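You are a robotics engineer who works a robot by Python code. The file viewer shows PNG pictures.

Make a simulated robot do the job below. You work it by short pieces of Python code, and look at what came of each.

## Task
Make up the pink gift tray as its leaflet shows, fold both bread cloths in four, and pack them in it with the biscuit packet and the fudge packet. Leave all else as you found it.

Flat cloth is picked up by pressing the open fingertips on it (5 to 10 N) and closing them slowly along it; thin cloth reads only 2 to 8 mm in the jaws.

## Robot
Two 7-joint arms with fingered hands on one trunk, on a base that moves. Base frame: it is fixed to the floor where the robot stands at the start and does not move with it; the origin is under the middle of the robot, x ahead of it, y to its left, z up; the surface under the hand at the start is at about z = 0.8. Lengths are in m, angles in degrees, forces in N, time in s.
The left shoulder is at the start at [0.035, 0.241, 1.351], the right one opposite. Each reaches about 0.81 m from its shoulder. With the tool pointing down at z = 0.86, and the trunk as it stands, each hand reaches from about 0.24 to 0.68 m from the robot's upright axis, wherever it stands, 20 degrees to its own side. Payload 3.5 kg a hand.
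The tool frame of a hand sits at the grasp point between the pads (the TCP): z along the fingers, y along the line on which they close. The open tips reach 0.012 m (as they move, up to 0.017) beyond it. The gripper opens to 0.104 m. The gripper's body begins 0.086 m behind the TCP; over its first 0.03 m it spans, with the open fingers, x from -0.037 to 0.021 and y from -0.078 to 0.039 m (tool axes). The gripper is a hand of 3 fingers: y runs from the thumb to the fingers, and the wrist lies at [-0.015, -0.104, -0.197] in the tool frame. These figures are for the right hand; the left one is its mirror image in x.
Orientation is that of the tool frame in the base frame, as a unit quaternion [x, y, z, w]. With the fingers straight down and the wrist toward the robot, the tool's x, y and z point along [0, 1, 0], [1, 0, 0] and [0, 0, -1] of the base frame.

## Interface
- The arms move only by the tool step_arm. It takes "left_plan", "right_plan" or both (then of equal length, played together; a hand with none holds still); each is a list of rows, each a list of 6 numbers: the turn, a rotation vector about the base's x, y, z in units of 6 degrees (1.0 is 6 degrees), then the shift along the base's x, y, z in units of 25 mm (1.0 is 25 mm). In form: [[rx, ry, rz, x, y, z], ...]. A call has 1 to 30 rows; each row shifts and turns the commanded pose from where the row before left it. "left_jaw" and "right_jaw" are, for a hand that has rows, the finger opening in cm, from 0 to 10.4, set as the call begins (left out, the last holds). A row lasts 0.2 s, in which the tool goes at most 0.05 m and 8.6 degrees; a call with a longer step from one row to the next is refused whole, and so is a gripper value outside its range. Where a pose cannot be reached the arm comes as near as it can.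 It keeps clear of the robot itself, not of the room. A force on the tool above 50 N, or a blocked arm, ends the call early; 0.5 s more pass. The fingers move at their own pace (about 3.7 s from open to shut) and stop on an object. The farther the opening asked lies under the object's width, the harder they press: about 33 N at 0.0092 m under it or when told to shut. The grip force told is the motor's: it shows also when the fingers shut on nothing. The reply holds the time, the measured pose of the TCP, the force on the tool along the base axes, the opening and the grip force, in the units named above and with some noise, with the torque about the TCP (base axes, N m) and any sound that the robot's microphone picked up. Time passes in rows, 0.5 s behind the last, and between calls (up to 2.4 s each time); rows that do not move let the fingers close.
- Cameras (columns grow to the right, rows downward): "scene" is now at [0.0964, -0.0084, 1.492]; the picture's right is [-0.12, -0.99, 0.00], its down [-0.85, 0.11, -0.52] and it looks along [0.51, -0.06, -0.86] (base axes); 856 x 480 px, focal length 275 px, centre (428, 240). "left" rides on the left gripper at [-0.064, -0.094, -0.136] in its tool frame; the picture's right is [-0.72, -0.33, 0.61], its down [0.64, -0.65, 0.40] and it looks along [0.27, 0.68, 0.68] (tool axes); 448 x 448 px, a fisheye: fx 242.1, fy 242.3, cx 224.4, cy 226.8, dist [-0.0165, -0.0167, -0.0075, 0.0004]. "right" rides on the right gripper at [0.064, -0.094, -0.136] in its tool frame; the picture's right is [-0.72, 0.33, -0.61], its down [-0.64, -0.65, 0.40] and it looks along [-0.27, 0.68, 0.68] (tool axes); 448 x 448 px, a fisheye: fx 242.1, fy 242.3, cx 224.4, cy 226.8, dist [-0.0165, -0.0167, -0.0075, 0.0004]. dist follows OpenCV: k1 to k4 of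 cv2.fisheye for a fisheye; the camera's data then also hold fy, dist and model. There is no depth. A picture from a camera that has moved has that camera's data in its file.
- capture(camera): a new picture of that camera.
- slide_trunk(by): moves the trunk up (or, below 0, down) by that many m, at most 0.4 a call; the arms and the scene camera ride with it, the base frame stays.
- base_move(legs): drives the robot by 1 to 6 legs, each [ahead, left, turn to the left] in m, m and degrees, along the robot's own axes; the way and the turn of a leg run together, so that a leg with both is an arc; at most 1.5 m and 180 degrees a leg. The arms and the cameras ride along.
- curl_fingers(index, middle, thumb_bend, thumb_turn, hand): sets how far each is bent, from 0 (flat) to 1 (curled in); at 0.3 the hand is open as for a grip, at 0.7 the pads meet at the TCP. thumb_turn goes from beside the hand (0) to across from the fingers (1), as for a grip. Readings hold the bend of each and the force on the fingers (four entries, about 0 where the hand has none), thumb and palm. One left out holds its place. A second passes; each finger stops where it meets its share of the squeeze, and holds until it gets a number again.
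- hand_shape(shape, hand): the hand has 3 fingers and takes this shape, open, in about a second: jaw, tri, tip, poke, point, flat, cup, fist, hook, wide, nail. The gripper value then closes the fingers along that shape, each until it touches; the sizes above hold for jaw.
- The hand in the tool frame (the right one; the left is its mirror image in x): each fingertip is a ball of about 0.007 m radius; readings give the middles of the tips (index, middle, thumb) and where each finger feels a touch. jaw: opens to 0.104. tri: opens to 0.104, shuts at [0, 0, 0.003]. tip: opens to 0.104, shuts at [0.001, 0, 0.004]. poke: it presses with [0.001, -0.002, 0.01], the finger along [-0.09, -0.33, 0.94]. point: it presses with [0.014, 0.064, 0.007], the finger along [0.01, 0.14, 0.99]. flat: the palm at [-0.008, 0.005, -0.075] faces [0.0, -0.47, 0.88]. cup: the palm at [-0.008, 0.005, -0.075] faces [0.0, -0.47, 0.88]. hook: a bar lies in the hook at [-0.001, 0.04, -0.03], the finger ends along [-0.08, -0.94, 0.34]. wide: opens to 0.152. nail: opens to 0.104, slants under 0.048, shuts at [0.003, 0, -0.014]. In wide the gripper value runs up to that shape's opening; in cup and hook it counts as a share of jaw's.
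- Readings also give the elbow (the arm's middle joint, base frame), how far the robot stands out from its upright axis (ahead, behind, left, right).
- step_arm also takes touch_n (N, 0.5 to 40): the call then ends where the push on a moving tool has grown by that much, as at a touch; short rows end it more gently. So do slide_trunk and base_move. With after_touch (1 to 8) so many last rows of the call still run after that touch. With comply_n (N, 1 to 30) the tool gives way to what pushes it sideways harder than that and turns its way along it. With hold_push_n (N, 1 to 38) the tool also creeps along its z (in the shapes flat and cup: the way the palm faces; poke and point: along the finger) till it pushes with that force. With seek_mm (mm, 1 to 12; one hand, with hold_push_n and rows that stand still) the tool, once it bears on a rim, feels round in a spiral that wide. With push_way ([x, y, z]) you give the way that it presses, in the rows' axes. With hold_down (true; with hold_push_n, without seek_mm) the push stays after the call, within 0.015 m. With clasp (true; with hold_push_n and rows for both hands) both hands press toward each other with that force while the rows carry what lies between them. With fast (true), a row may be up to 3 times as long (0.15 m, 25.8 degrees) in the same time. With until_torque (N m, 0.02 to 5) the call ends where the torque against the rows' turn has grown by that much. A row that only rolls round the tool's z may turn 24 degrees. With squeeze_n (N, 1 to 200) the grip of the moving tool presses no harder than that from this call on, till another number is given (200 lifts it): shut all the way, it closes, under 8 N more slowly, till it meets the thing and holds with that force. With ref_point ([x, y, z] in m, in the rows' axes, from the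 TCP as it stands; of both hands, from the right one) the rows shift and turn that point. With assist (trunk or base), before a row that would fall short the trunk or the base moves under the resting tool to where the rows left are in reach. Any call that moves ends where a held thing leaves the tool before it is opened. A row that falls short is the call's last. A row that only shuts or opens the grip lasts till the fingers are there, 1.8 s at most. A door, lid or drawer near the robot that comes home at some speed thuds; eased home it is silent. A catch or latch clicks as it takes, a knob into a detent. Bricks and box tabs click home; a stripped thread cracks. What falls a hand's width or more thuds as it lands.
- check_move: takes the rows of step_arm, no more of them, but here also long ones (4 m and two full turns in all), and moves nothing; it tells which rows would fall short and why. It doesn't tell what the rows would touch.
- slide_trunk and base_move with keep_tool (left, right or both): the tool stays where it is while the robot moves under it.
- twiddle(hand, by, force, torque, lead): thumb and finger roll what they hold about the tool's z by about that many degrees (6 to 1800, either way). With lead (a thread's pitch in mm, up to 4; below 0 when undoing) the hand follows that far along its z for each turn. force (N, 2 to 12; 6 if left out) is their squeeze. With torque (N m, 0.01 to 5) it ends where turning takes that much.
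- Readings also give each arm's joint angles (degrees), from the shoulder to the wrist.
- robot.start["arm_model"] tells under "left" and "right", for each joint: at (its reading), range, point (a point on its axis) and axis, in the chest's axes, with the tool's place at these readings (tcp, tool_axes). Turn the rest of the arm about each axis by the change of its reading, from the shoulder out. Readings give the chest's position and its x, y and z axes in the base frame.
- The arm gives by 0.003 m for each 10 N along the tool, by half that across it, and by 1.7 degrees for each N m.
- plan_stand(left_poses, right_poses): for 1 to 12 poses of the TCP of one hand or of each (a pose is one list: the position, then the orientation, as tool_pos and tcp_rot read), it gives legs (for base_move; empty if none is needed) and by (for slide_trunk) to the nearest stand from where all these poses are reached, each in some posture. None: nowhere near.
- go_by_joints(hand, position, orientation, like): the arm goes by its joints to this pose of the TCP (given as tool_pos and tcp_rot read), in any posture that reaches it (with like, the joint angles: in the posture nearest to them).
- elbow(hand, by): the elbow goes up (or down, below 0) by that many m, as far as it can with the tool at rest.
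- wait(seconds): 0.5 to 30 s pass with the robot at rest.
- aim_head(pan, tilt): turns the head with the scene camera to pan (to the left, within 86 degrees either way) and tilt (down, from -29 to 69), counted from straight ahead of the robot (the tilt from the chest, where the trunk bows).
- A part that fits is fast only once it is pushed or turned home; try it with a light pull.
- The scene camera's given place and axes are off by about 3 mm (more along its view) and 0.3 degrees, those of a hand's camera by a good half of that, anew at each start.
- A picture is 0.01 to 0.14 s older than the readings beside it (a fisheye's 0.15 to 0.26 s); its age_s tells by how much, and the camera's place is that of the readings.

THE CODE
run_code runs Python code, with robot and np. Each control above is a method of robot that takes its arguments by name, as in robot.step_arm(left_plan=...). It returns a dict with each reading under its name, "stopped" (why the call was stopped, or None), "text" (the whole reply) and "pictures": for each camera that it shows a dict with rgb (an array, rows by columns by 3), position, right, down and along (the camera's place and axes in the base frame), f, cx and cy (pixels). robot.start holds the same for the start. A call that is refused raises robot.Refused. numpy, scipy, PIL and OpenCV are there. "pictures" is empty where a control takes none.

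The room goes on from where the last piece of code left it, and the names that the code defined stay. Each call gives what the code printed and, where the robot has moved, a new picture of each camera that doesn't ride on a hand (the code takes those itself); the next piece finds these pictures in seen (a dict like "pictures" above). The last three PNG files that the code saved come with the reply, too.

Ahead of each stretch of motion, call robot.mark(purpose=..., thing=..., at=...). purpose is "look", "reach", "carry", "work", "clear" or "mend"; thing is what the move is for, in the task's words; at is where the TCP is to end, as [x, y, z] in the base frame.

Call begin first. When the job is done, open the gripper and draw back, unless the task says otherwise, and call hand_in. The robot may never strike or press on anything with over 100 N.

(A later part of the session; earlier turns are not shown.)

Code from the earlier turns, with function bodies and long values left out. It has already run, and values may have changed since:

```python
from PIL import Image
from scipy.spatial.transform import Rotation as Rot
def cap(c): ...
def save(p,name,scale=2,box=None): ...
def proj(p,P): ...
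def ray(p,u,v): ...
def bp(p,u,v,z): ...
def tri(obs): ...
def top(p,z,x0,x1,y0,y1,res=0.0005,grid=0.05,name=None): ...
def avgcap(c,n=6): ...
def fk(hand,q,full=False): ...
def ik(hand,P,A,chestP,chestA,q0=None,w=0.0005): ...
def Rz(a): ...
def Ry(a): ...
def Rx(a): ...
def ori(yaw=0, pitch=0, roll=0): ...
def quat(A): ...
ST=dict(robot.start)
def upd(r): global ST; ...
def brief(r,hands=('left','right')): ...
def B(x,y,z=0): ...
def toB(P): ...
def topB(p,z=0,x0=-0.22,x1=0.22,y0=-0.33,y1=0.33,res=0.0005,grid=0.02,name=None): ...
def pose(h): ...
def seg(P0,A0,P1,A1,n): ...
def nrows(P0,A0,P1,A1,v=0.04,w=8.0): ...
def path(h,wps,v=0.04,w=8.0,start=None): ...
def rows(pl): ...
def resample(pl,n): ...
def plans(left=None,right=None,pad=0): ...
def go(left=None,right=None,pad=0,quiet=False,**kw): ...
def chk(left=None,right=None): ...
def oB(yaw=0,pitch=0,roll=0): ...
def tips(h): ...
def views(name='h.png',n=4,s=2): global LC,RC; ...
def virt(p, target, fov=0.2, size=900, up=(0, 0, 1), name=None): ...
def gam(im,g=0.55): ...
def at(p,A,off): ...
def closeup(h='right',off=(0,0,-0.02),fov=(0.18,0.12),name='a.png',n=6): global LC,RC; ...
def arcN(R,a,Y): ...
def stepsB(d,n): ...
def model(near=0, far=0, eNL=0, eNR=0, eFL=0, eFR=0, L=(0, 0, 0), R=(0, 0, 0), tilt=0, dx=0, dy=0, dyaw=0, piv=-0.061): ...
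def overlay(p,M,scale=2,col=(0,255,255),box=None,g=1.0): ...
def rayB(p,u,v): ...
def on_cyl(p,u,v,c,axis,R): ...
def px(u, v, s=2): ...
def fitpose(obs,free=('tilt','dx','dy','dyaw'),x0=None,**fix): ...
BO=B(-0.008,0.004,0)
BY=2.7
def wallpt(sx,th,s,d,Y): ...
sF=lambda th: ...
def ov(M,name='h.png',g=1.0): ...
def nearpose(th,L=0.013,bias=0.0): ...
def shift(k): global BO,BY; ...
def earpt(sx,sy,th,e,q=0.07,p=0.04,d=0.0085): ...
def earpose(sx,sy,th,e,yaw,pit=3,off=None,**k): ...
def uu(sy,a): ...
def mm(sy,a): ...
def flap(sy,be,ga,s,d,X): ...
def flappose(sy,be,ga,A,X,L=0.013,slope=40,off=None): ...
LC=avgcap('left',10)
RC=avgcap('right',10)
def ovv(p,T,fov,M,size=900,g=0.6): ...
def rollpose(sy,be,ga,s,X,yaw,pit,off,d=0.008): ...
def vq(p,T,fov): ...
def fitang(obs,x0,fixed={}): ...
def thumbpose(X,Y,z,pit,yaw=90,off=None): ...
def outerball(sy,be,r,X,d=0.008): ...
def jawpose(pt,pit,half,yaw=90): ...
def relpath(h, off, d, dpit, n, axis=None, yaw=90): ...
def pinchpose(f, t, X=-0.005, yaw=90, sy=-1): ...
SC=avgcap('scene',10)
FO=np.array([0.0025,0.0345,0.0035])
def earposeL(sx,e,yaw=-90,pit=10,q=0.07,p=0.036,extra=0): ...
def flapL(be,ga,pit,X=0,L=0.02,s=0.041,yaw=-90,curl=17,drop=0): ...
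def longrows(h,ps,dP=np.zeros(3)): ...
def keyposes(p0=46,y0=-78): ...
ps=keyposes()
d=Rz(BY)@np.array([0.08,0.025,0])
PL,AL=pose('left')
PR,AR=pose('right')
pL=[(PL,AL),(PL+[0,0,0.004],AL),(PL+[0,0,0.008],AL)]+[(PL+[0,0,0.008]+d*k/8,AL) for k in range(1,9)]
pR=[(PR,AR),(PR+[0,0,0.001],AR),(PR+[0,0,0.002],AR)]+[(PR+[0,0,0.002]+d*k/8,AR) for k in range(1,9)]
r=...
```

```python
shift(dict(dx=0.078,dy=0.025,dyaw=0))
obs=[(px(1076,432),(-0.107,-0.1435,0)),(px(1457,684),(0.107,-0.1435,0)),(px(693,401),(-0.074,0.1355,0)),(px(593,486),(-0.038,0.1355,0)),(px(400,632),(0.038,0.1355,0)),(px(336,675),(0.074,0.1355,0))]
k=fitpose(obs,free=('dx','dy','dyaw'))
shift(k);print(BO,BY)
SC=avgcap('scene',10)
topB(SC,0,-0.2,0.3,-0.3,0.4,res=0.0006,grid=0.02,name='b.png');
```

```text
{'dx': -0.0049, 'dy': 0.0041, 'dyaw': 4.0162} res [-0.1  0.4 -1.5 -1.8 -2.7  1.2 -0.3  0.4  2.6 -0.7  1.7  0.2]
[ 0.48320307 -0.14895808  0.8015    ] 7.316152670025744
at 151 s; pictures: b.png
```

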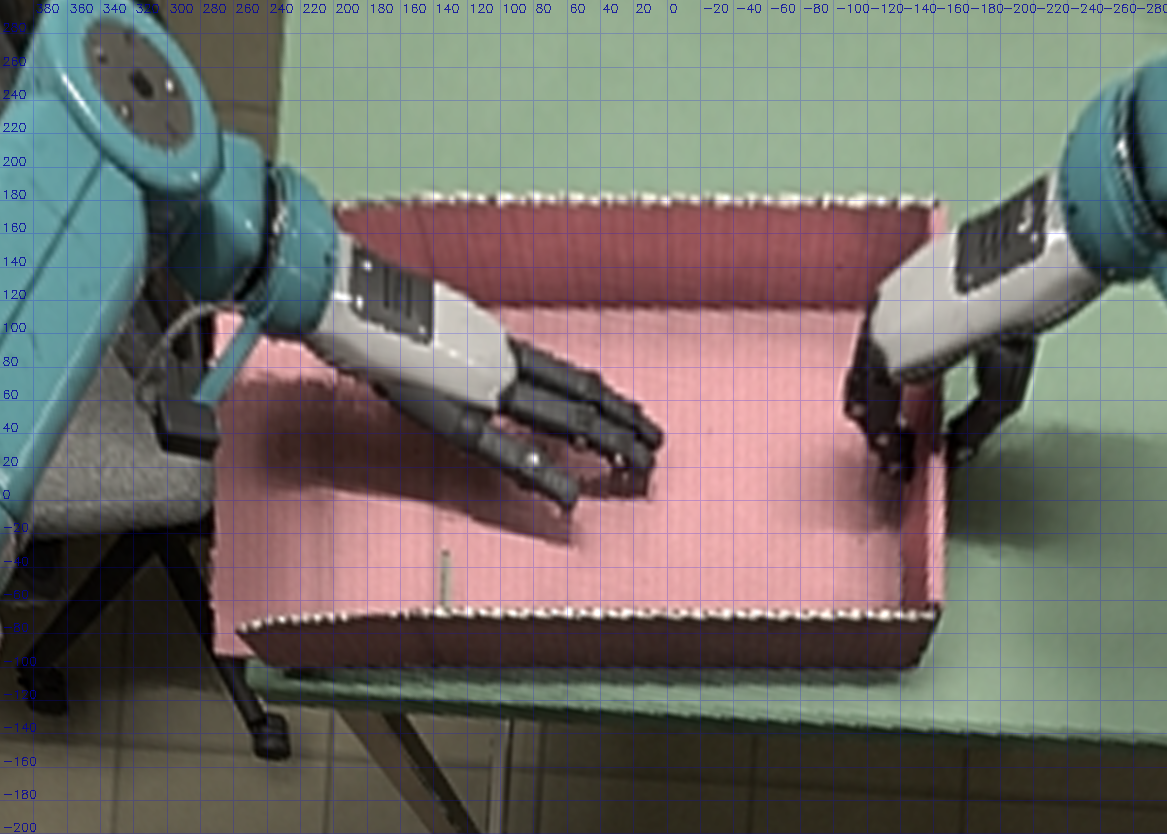

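```python
hd=ST['robot x, y, heading'][2];dB=Rz(hd)@np.array([0.12,0.12,0])
PL,AL=pose('left');PR,AR=pose('right')
eP,eA=earposeL(-1,0,extra=0.012)
L1=eP-dB;L1[2]=0.8015+0.105
R1=B(0.01,-0.045,0.10)-dB
pL=path('left',[(PL+[0,0,0.02],AL,0.01),(PL+[-0.02,0,0.085],None,0.035),(L1,eA,0.04)])
pR=[(PR,AR)]*3+path('right',[(PR+[0,0,0.055],AR,0.02),(R1,oB(90,0),0.025)])[1:]
print(len(pL),len(pR))
robot.mark(purpose='clear',thing='pink gift tray',at=R1.tolist())
r=chk(pL,pR)
if 'every row' in r['text']:
    r=go(pL,pR,right_jaw=3,squeeze_n=200)
    robot.mark(purpose='reach',thing='left ears of the pink gift tray',at=(L1+dB).tolist())
    r=upd(robot.hand_shape(shape='jaw',hand='left'))
    r=upd(robot.base_move(legs=[[0.12,0.12,0]]));brief(r);print(r['robot x, y, heading'])
    views()
```

```text
12 11
every row is in reach
left fingertips at the last pose, as now bent (base frame): [[0.205, -0.141, 0.941], [0.229, -0.142, 0.929], [0.171, -0.103, 0.957]]
right fingertips at the last pose, as now bent (base frame): [[0.382, -0.317, 0.897], [0.396, -0.314, 0.898], [0.389, -0.335, 0.898]]
t 154.5 stopped: None
  left pos [0.2038, -0.0485, 0.9024] F [0.6, -0.5, -0.3] T [0.05, 0.08, -0.07] open 0.096 grip 0.1 ff [0.1, 0.0, 0.0, 0.0, 0.0, 0.0]
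  right pos [0.3868, -0.3209, 0.8996] F [0.0, -0.2, -0.2] T [0.03, 0.01, 0.02] open 0.0296 grip 0.1 ff [0.0, 0.1, 0.1, 0.1, 0.0, 0.0]
t 157.3 stopped: None
  left pos [0.3153, 0.0793, 0.9021] F [0.0, -0.6, 0.0] T [0.07, 0.0, 0.0] open 0.1006 grip 0.2 ff [0.0, 0.1, 0.1, 0.1, 0.0, 0.0]
  right pos [0.4989, -0.1927, 0.8995] F [0.1, 0.2, -0.2] T [-0.01, 0.02, -0.02] open 0.0296 grip 0.1 ff [0.0, 0.0, 0.1, 0.1, 0.0, 0.0]
[0.0785, -0.0922, 3.6]
at 157 s; pictures: scene, h.png
```

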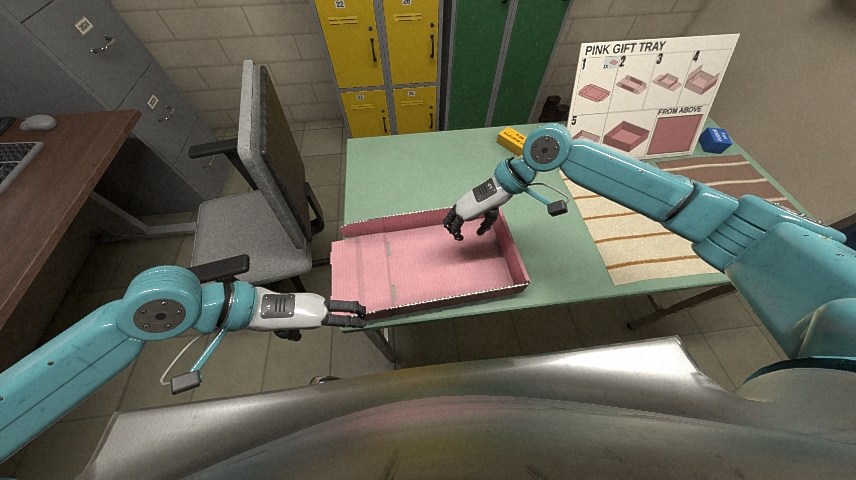

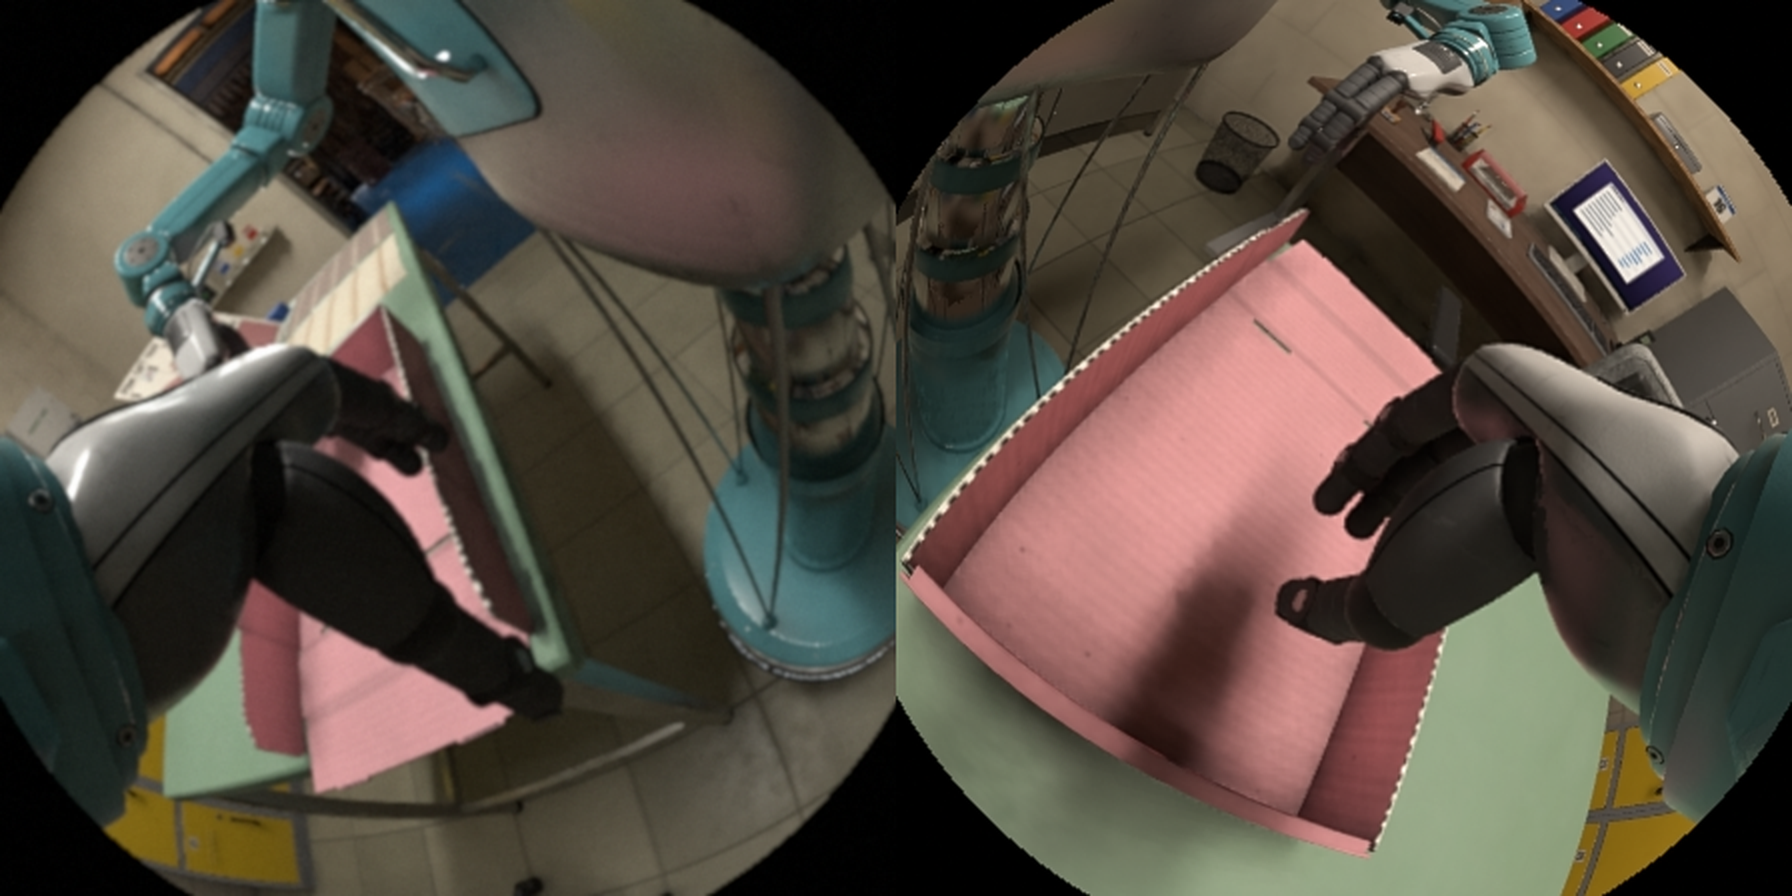

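```python
obs=[(px(1254,320),(-0.074,0.1355,0)),(px(1291,352),(-0.038,0.1355,0)),(px(1304,240),(-0.100,0.273,0)),(px(947,590),(-0.1065,-0.135,0)),(px(1299,815),(0.1065,-0.135,0)),(px(316,792),(0.100,0.273,0))]
k=fitpose(obs,free=('dx','dy','dyaw'))
shift(k);print(BO,BY)
M=model(near=90,far=90,eNR=90,eFR=90,R=(90,90,90))
Image.fromarray(np.hstack([overlay(LC,M,2,g=0.7),overlay(RC,M,2,g=0.7)])).save('a.png')
SC=avgcap('scene',10)
Image.fromarray(np.hstack([ovv(SC,B(0,0.06,0.0),0.55,M)])).save('b.png')
```

```text
{'dx': 0.0024, 'dy': -0.0001, 'dyaw': -0.0576} res [ 0.7  0.8  0.2  0.9 -0.2  0.1 -1.9 -0.6  1.2  0.3  1.2  1.2]
[ 0.4856147  -0.14877039  0.8015    ] 7.258544652467895
at 157 s; pictures: a.png, b.png
```

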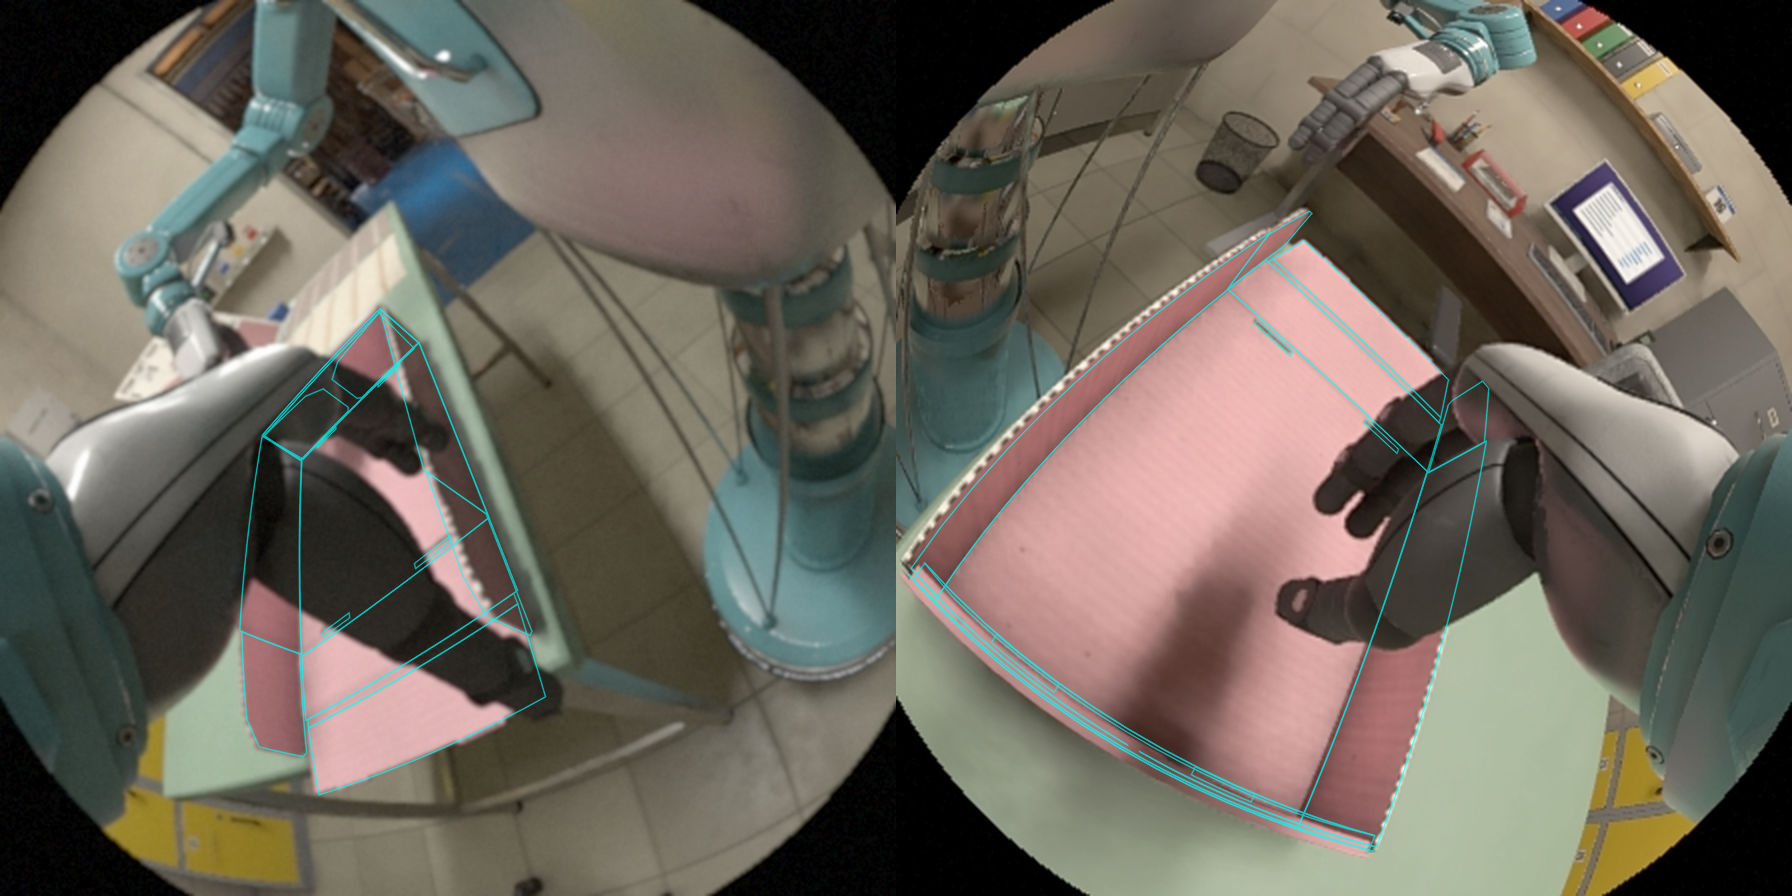

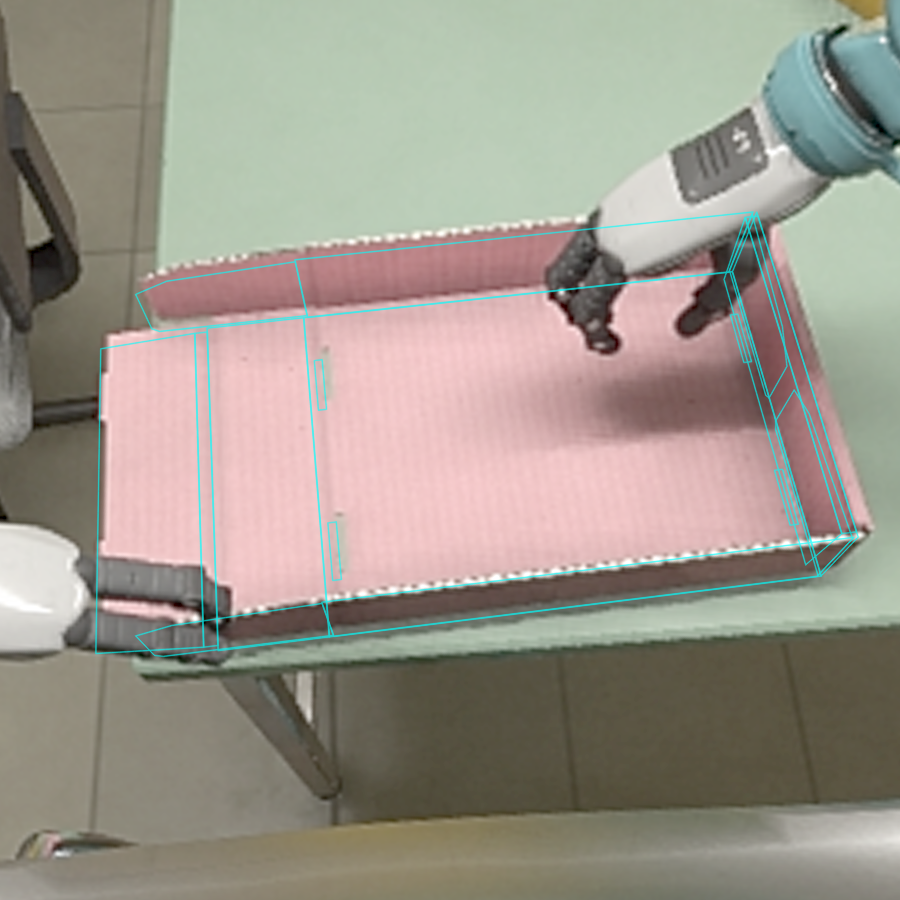

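```python
R2=B(0.01,-0.045,0.009)
pR=path('right',[(B(0.01,-0.045,0.02),oB(90,0),0.02),(R2,None,0.004)])
eP,eA=earposeL(-1,0,extra=0.008)
pL=path('left',[(eP,eA,0.01)])
robot.mark(purpose='reach',thing='floor and near left ear of the pink gift tray',at=eP.tolist())
r=chk(pL,pR)
if 'every row' in r['text']:
    r=go(pL,pR,left_jaw=5.5,right_jaw=0.3)
    robot.mark(purpose='work',thing='hold down the pink gift tray',at=B(0.01,-0.045,0.002).tolist())
    r=upd(robot.step_arm(right_plan=stepsB([0,0,-0.004],2)+[[0]*6]*3,hold_push_n=24,push_way=[0,0,-1],hold_down=True));brief(r)
    print(tips('left'),tips('right'),ST['left_fingertips'])
    views()
```

```text
every row is in reach
left fingertips at the last pose, as now bent (base frame): [[0.323, 0.019, 0.842], [0.339, 0.02, 0.841], [0.314, 0.134, 0.823]]
right fingertips at the last pose, as now bent (base frame): [[0.492, -0.173, 0.807], [0.509, -0.169, 0.808], [0.504, -0.215, 0.808]]
t 159.2 stopped: None
  left pos [0.3215, 0.0773, 0.8351] F [0.5, -0.5, 0.5] T [0.11, 0.06, -0.03] open 0.0548 grip 0.2 ff [0.0, 0.0, 0.0, 0.0, 0.0, 0.0]
  right pos [0.5012, -0.1909, 0.8144] F [-0.6, -0.5, 9.8] T [-0.03, 0.12, 0.03] open 0.0032 grip 0.0 ff [6.6, 0.6, 0.0, 0.1, 3.2, 0.1]
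t 160.7 stopped: None
  left pos [0.3208, 0.0776, 0.8354] F [0.4, -0.6, 0.4] T [0.11, 0.05, -0.03] open 0.0548 grip 0.0 ff [0.1, 0.0, 0.0, 0.1, 0.0, 0.0]
  right pos [0.5028, -0.1896, 0.8147] F [-0.4, 1.3, 22.0] T [-0.02, 0.13, -0.07] open 0.0043 grip 0.0 ff [9.0, 1.3, 0.0, 0.1, 11.9, 0.0]
  >> left_mean force: [0.43, -0.56, 0.1]
  >> right_mean force: [-1.37, -0.97, 24.01]
[[-0.1411  0.2104  0.0357]
 [-0.1241  0.2116  0.0361]
 [-0.1348  0.2796  0.0244]] [[ 0.0066 -0.0337  0.0096]
 [ 0.0231 -0.0342  0.0096]
 [ 0.0104 -0.0514  0.0112]] [[-0.0062, 0.0348, 0.0042], [0.0108, 0.0337, 0.0036], [0.0001, -0.0353, 0.0035]]
at 161 s; pictures: scene, h.png
```

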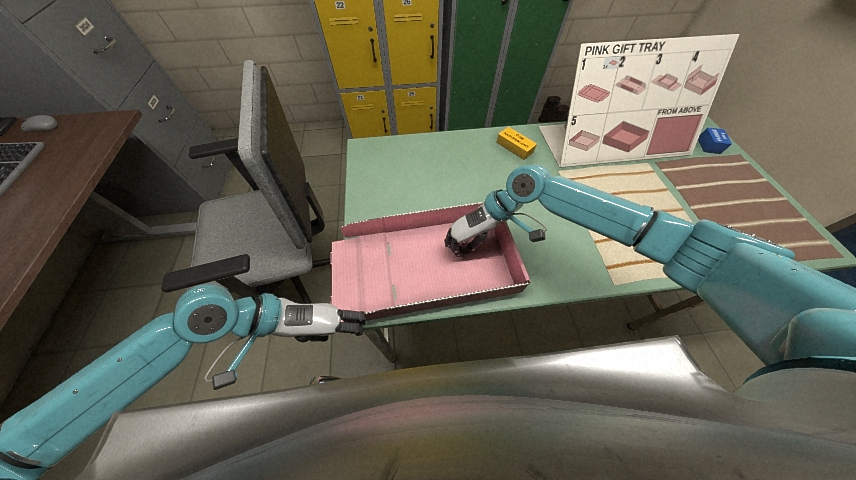

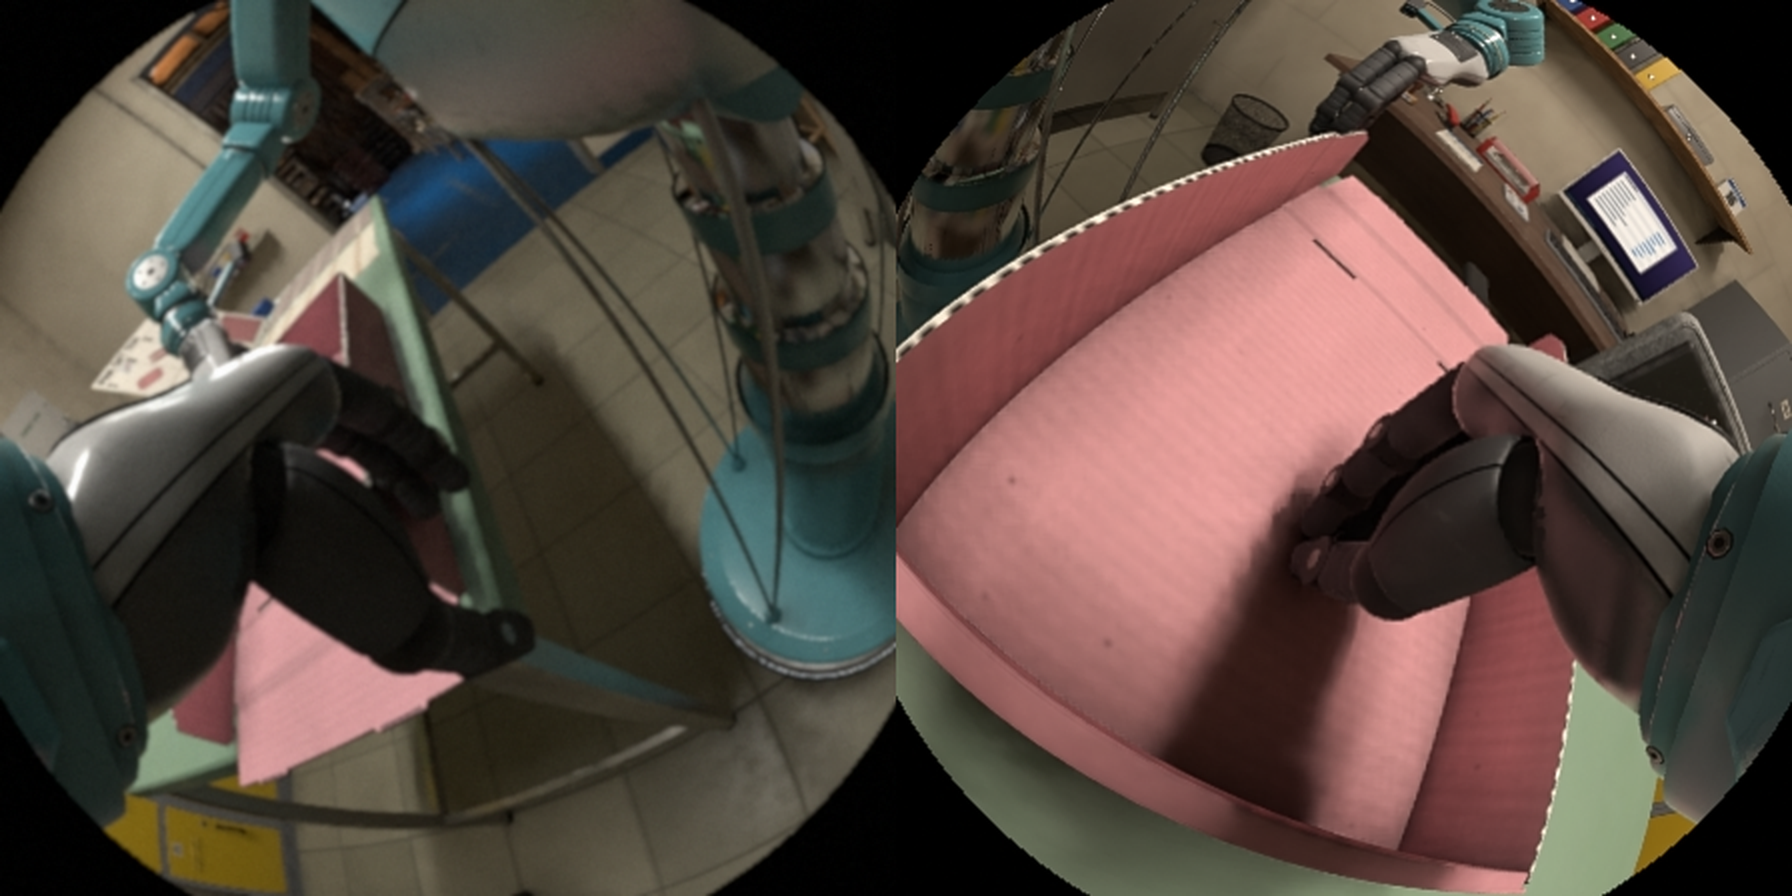

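```python
def up(w,dz): return (w[0]+np.array([0,0,dz]),w[1])
wps=[earposeL(-1,e)+(0.05,) for e in list(range(10,151,14))+[156]]
wps+=[up(earposeL(-1,140),0.028)+(0.04,),up(earposeL(-1,115),0.054)+(0.04,)]
wps+=[up(earposeL(1,0,-75,extra=0.008),0.054)+(0.045,)]
pL=path('left',wps)
print(len(pL))
robot.mark(purpose='work',thing='near left ear of the pink gift tray',at=earposeL(-1,156)[0].tolist())
r=chk(pL)
if 'every row' in r['text']:
    r=go(pL);brief(r,['right'])
    views()
```

```text
20
every row is in reach
left fingertips at the last pose, as now bent (base frame): [[0.583, 0.072, 0.891], [0.598, 0.079, 0.891], [0.562, 0.138, 0.88]]
t 165.5 stopped: None
  left pos [0.5746, 0.1071, 0.8885] F [-0.3, -0.2, -0.4] T [-0.01, -0.05, 0.03] open 0.0551 grip 0.1 ff [0.0, 0.0, 0.0, 0.1, 0.0, 0.0]
t 165.5 stopped: None
  right pos [0.5031, -0.1914, 0.8128] F [0.2, -3.3, 22.6] T [-0.05, 0.15, -0.01] open 0.0058 grip 9.7 ff [17.0, 0.0, 0.1, 0.0, 22.6, 0.0]
at 166 s; pictures: scene, h.png
```

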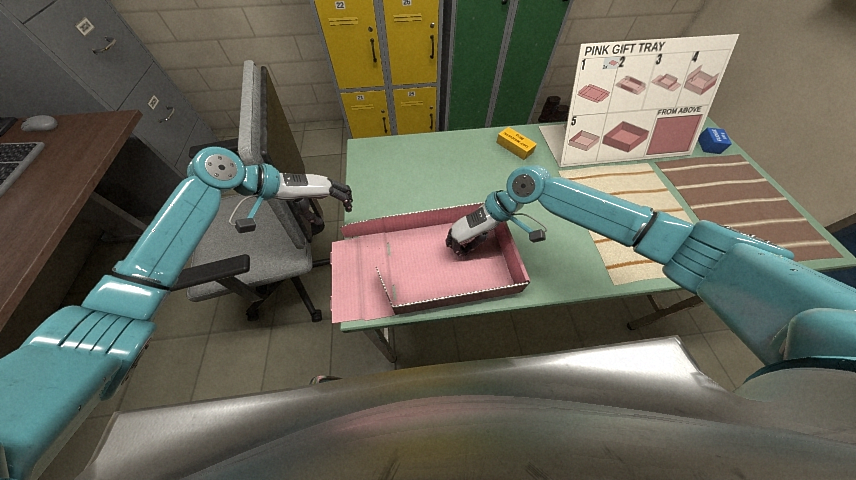

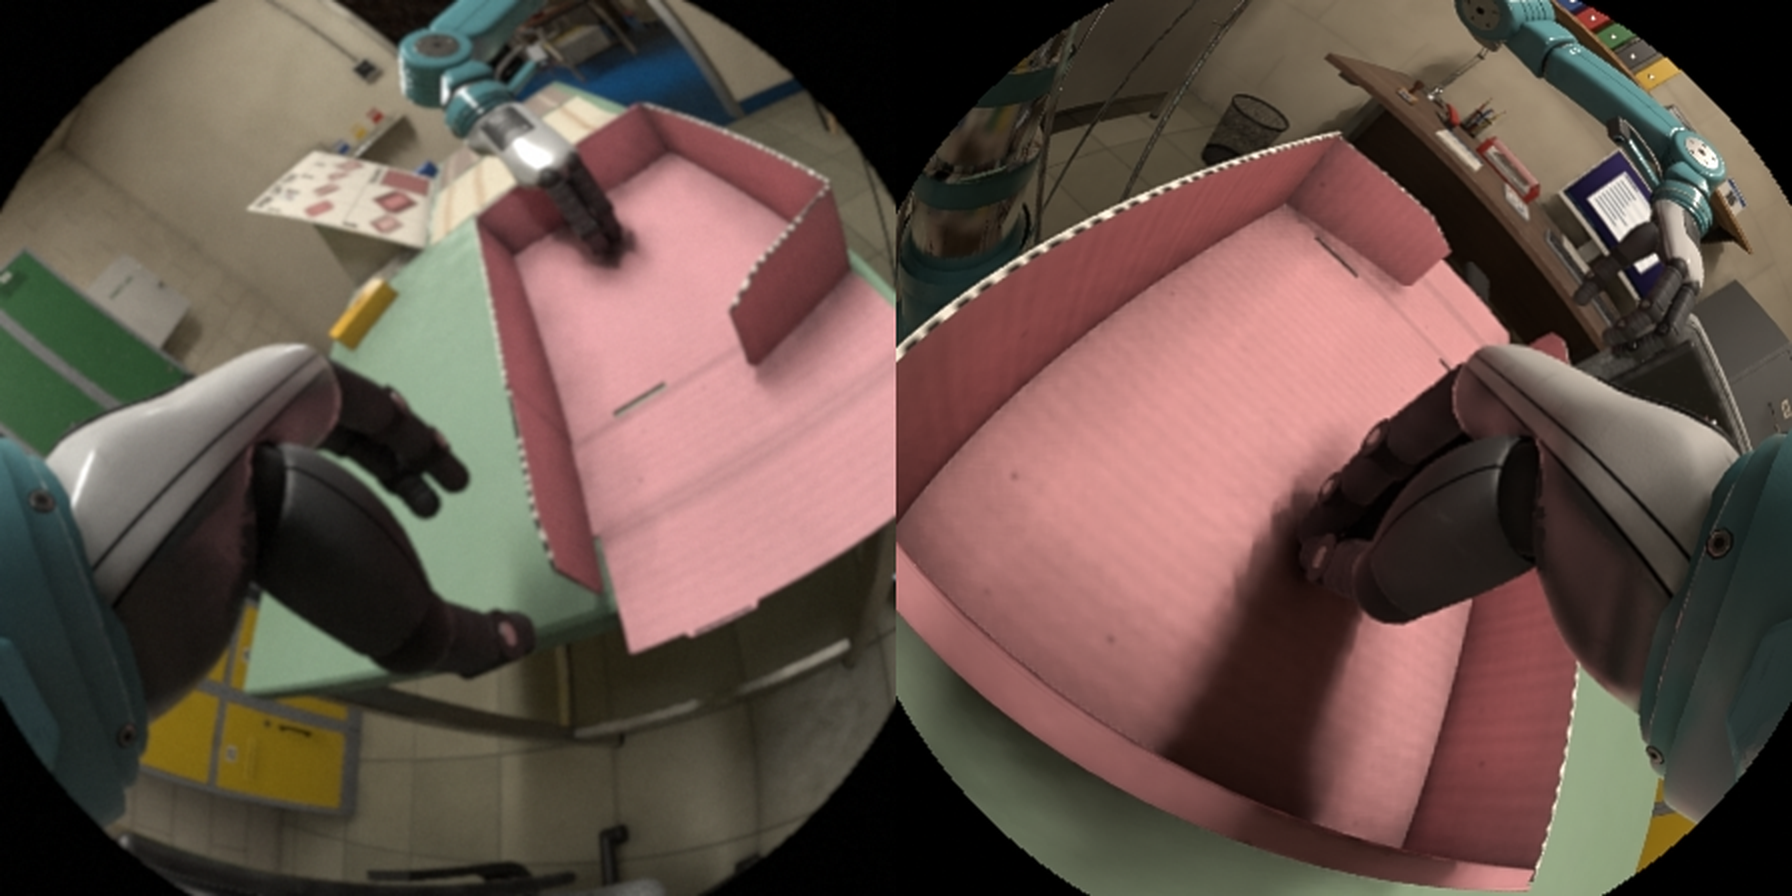

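```python
wps=[earposeL(1,0,-75,extra=0.008)+(0.02,)]
es=list(range(10,151,14))+[160]
wps+=[earposeL(1,e,-75-10*e/160)+(0.05,) for e in es]
wps+=[up(earposeL(1,143,-85),0.028)+(0.04,),up(earposeL(1,118,-85),0.054)+(0.04,)]
pL=path('left',wps)
robot.mark(purpose='work',thing='far left ear of the pink gift tray',at=earposeL(1,160,-85)[0].tolist())
r=chk(pL)
if 'every row' in r['text']:
    r=go(pL)
    def fpose(X,Y,z,pit,yaw=-90): A=oB(yaw,pit);return at(B(X,Y,z),A,FO),A
    f0=flapL(0,0,46,drop=0.010,yaw=-80);print(toB(f0[0]+f0[1]@FO))
    pL=path('left',[fpose(0.02,0.24,0.07,25,-83)+(0.045,),fpose(0.005,0.292,0.025,40,-80)+(0.035,),fpose(0,0.292,-0.018,46,-80)+(0.025,),f0+(0.012,)])
    robot.mark(purpose='reach',thing='left end flap of the pink gift tray',at=f0[0].tolist())
    r=chk(pL)
    if 'every row' in r['text']:
        r=go(pL);print(tips('left'))
    views()
```

```text
every row is in reach
left fingertips at the last pose, as now bent (base frame): [[0.502, -0.03, 0.891], [0.519, -0.025, 0.891], [0.493, 0.04, 0.88]]
t 169.4 stopped: None
  left pos [0.5002, 0.0061, 0.8887] F [0.0, -0.7, -0.5] T [0.04, 0.01, -0.01] open 0.0551 grip 0.0 ff [0.0, 0.1, 0.0, 0.0, 0.0, 0.0]
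[ 3.60168815e-18  2.70300765e-01 -3.23708711e-02]
every row is in reach
left fingertips at the last pose, as now bent (base frame): [[0.443, 0.116, 0.77], [0.46, 0.121, 0.77], [0.435, 0.166, 0.72]]
t 172.1 stopped: None
  left pos [0.4411, 0.1441, 0.7471] F [1.2, 1.6, -2.3] T [-0.38, 0.05, -0.18] open 0.0551 grip 0.0 ff [0.1, 1.9, 0.1, 0.0, 0.1, 0.1]
[[-0.0088  0.2683 -0.0323]
 [ 0.008   0.2725 -0.0324]
 [-0.011   0.3186 -0.0818]]
at 172 s; pictures: scene, h.png
```

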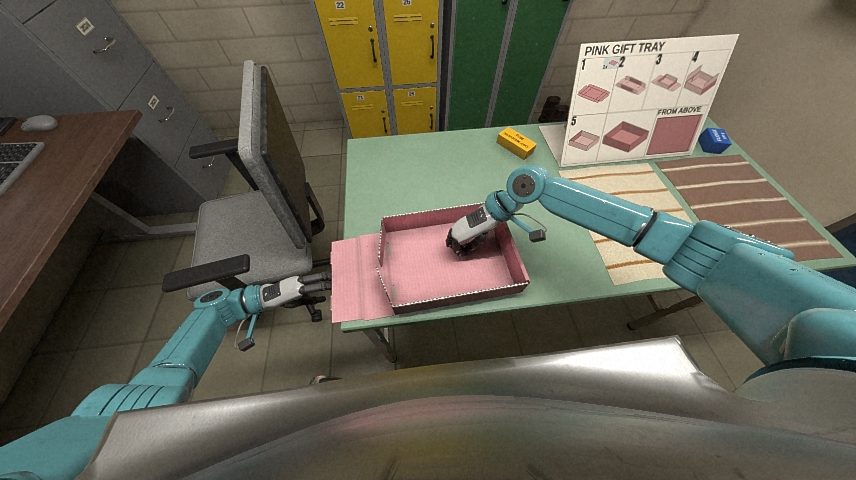

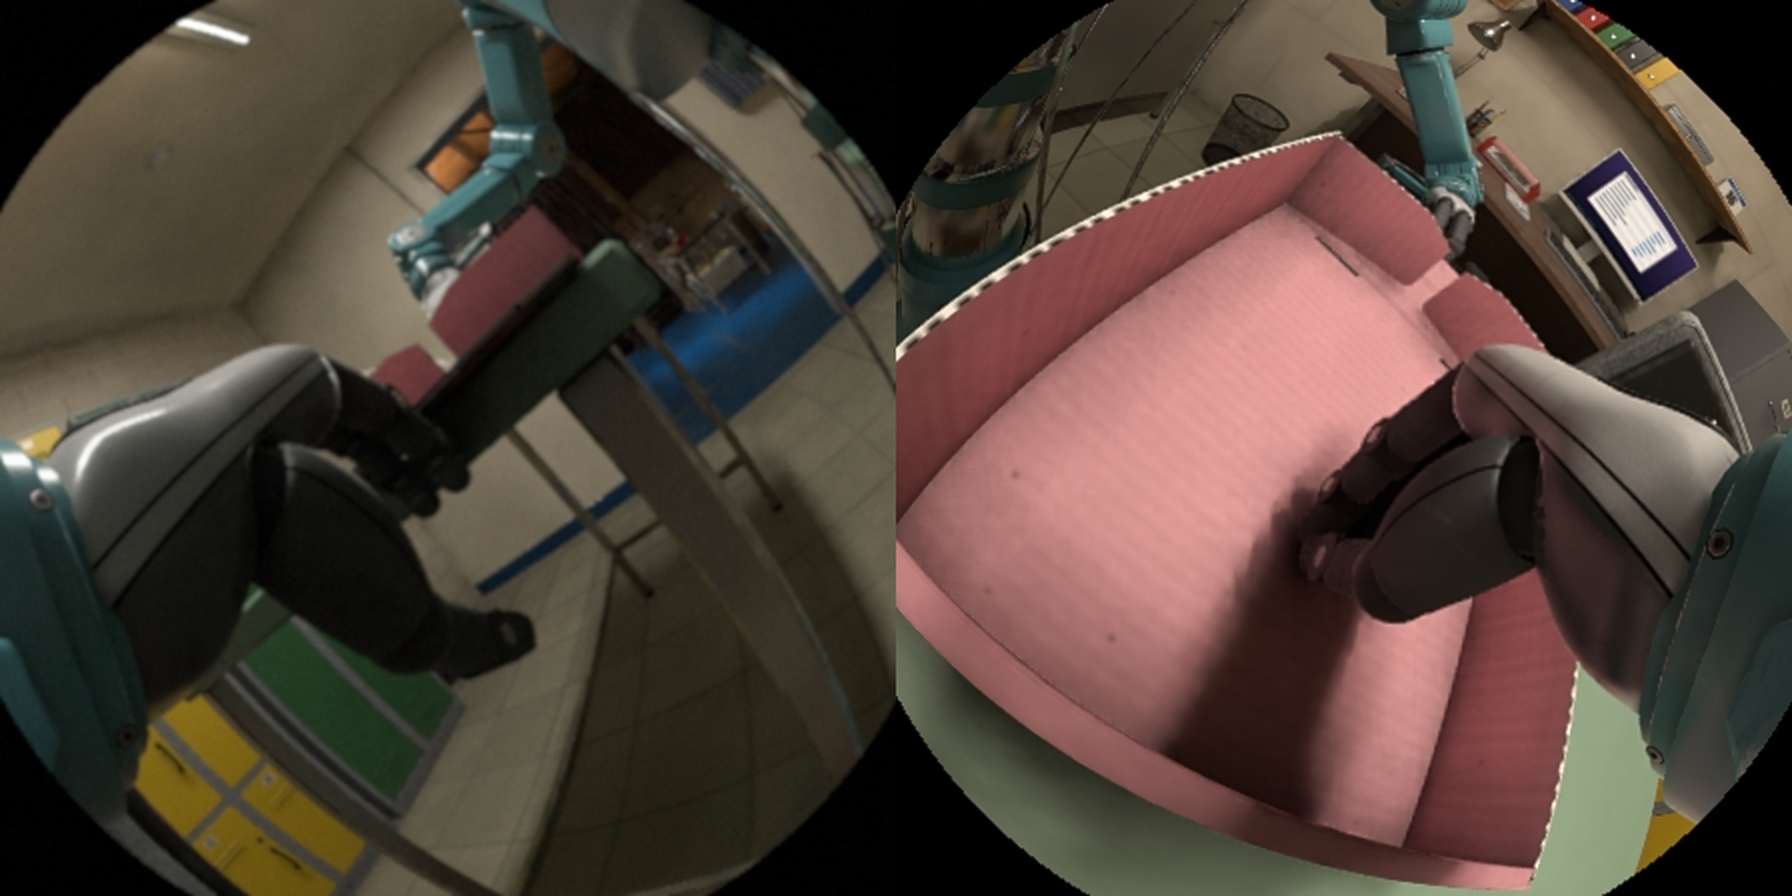

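```python
print(ST['left_touch'],ST['left_fingertips'])
P,A=pose('left')
for t in ST['left_touch']:
    try: print(toB(P+A@np.array(t,float)))
    except Exception as e: print(t)
M=model(near=90,far=90,eNR=90,eFR=90,R=(90,90,90),eNL=78,eFL=82)
Mk={k:v for k,v in M.items() if k in('outL','spineL','inL','nearL','farL')}
LC=avgcap('left',6)
Image.fromarray(np.hstack([ovv(LC,B(-0.01,0.27,-0.01),0.16,None,g=0.45),ovv(LC,B(-0.01,0.27,-0.01),0.16,Mk,g=0.45)])).save('a.png')
SC=avgcap('scene',10)
Image.fromarray(np.hstack([ovv(SC,B(0,0.22,0.0),0.3,None),ovv(SC,B(0,0.22,0.0),0.3,Mk)])).save('b.png')
```

```text
[None, [0.0104, 0.0584, -0.0178], None] [[-0.0062, 0.0348, 0.0042], [0.0111, 0.0338, 0.0034], [-0.0002, -0.0355, 0.0026]]
None
[7.44221228e-03 2.70519499e-01 5.81292879e-05]
None
at 172 s; pictures: a.png, b.png
```

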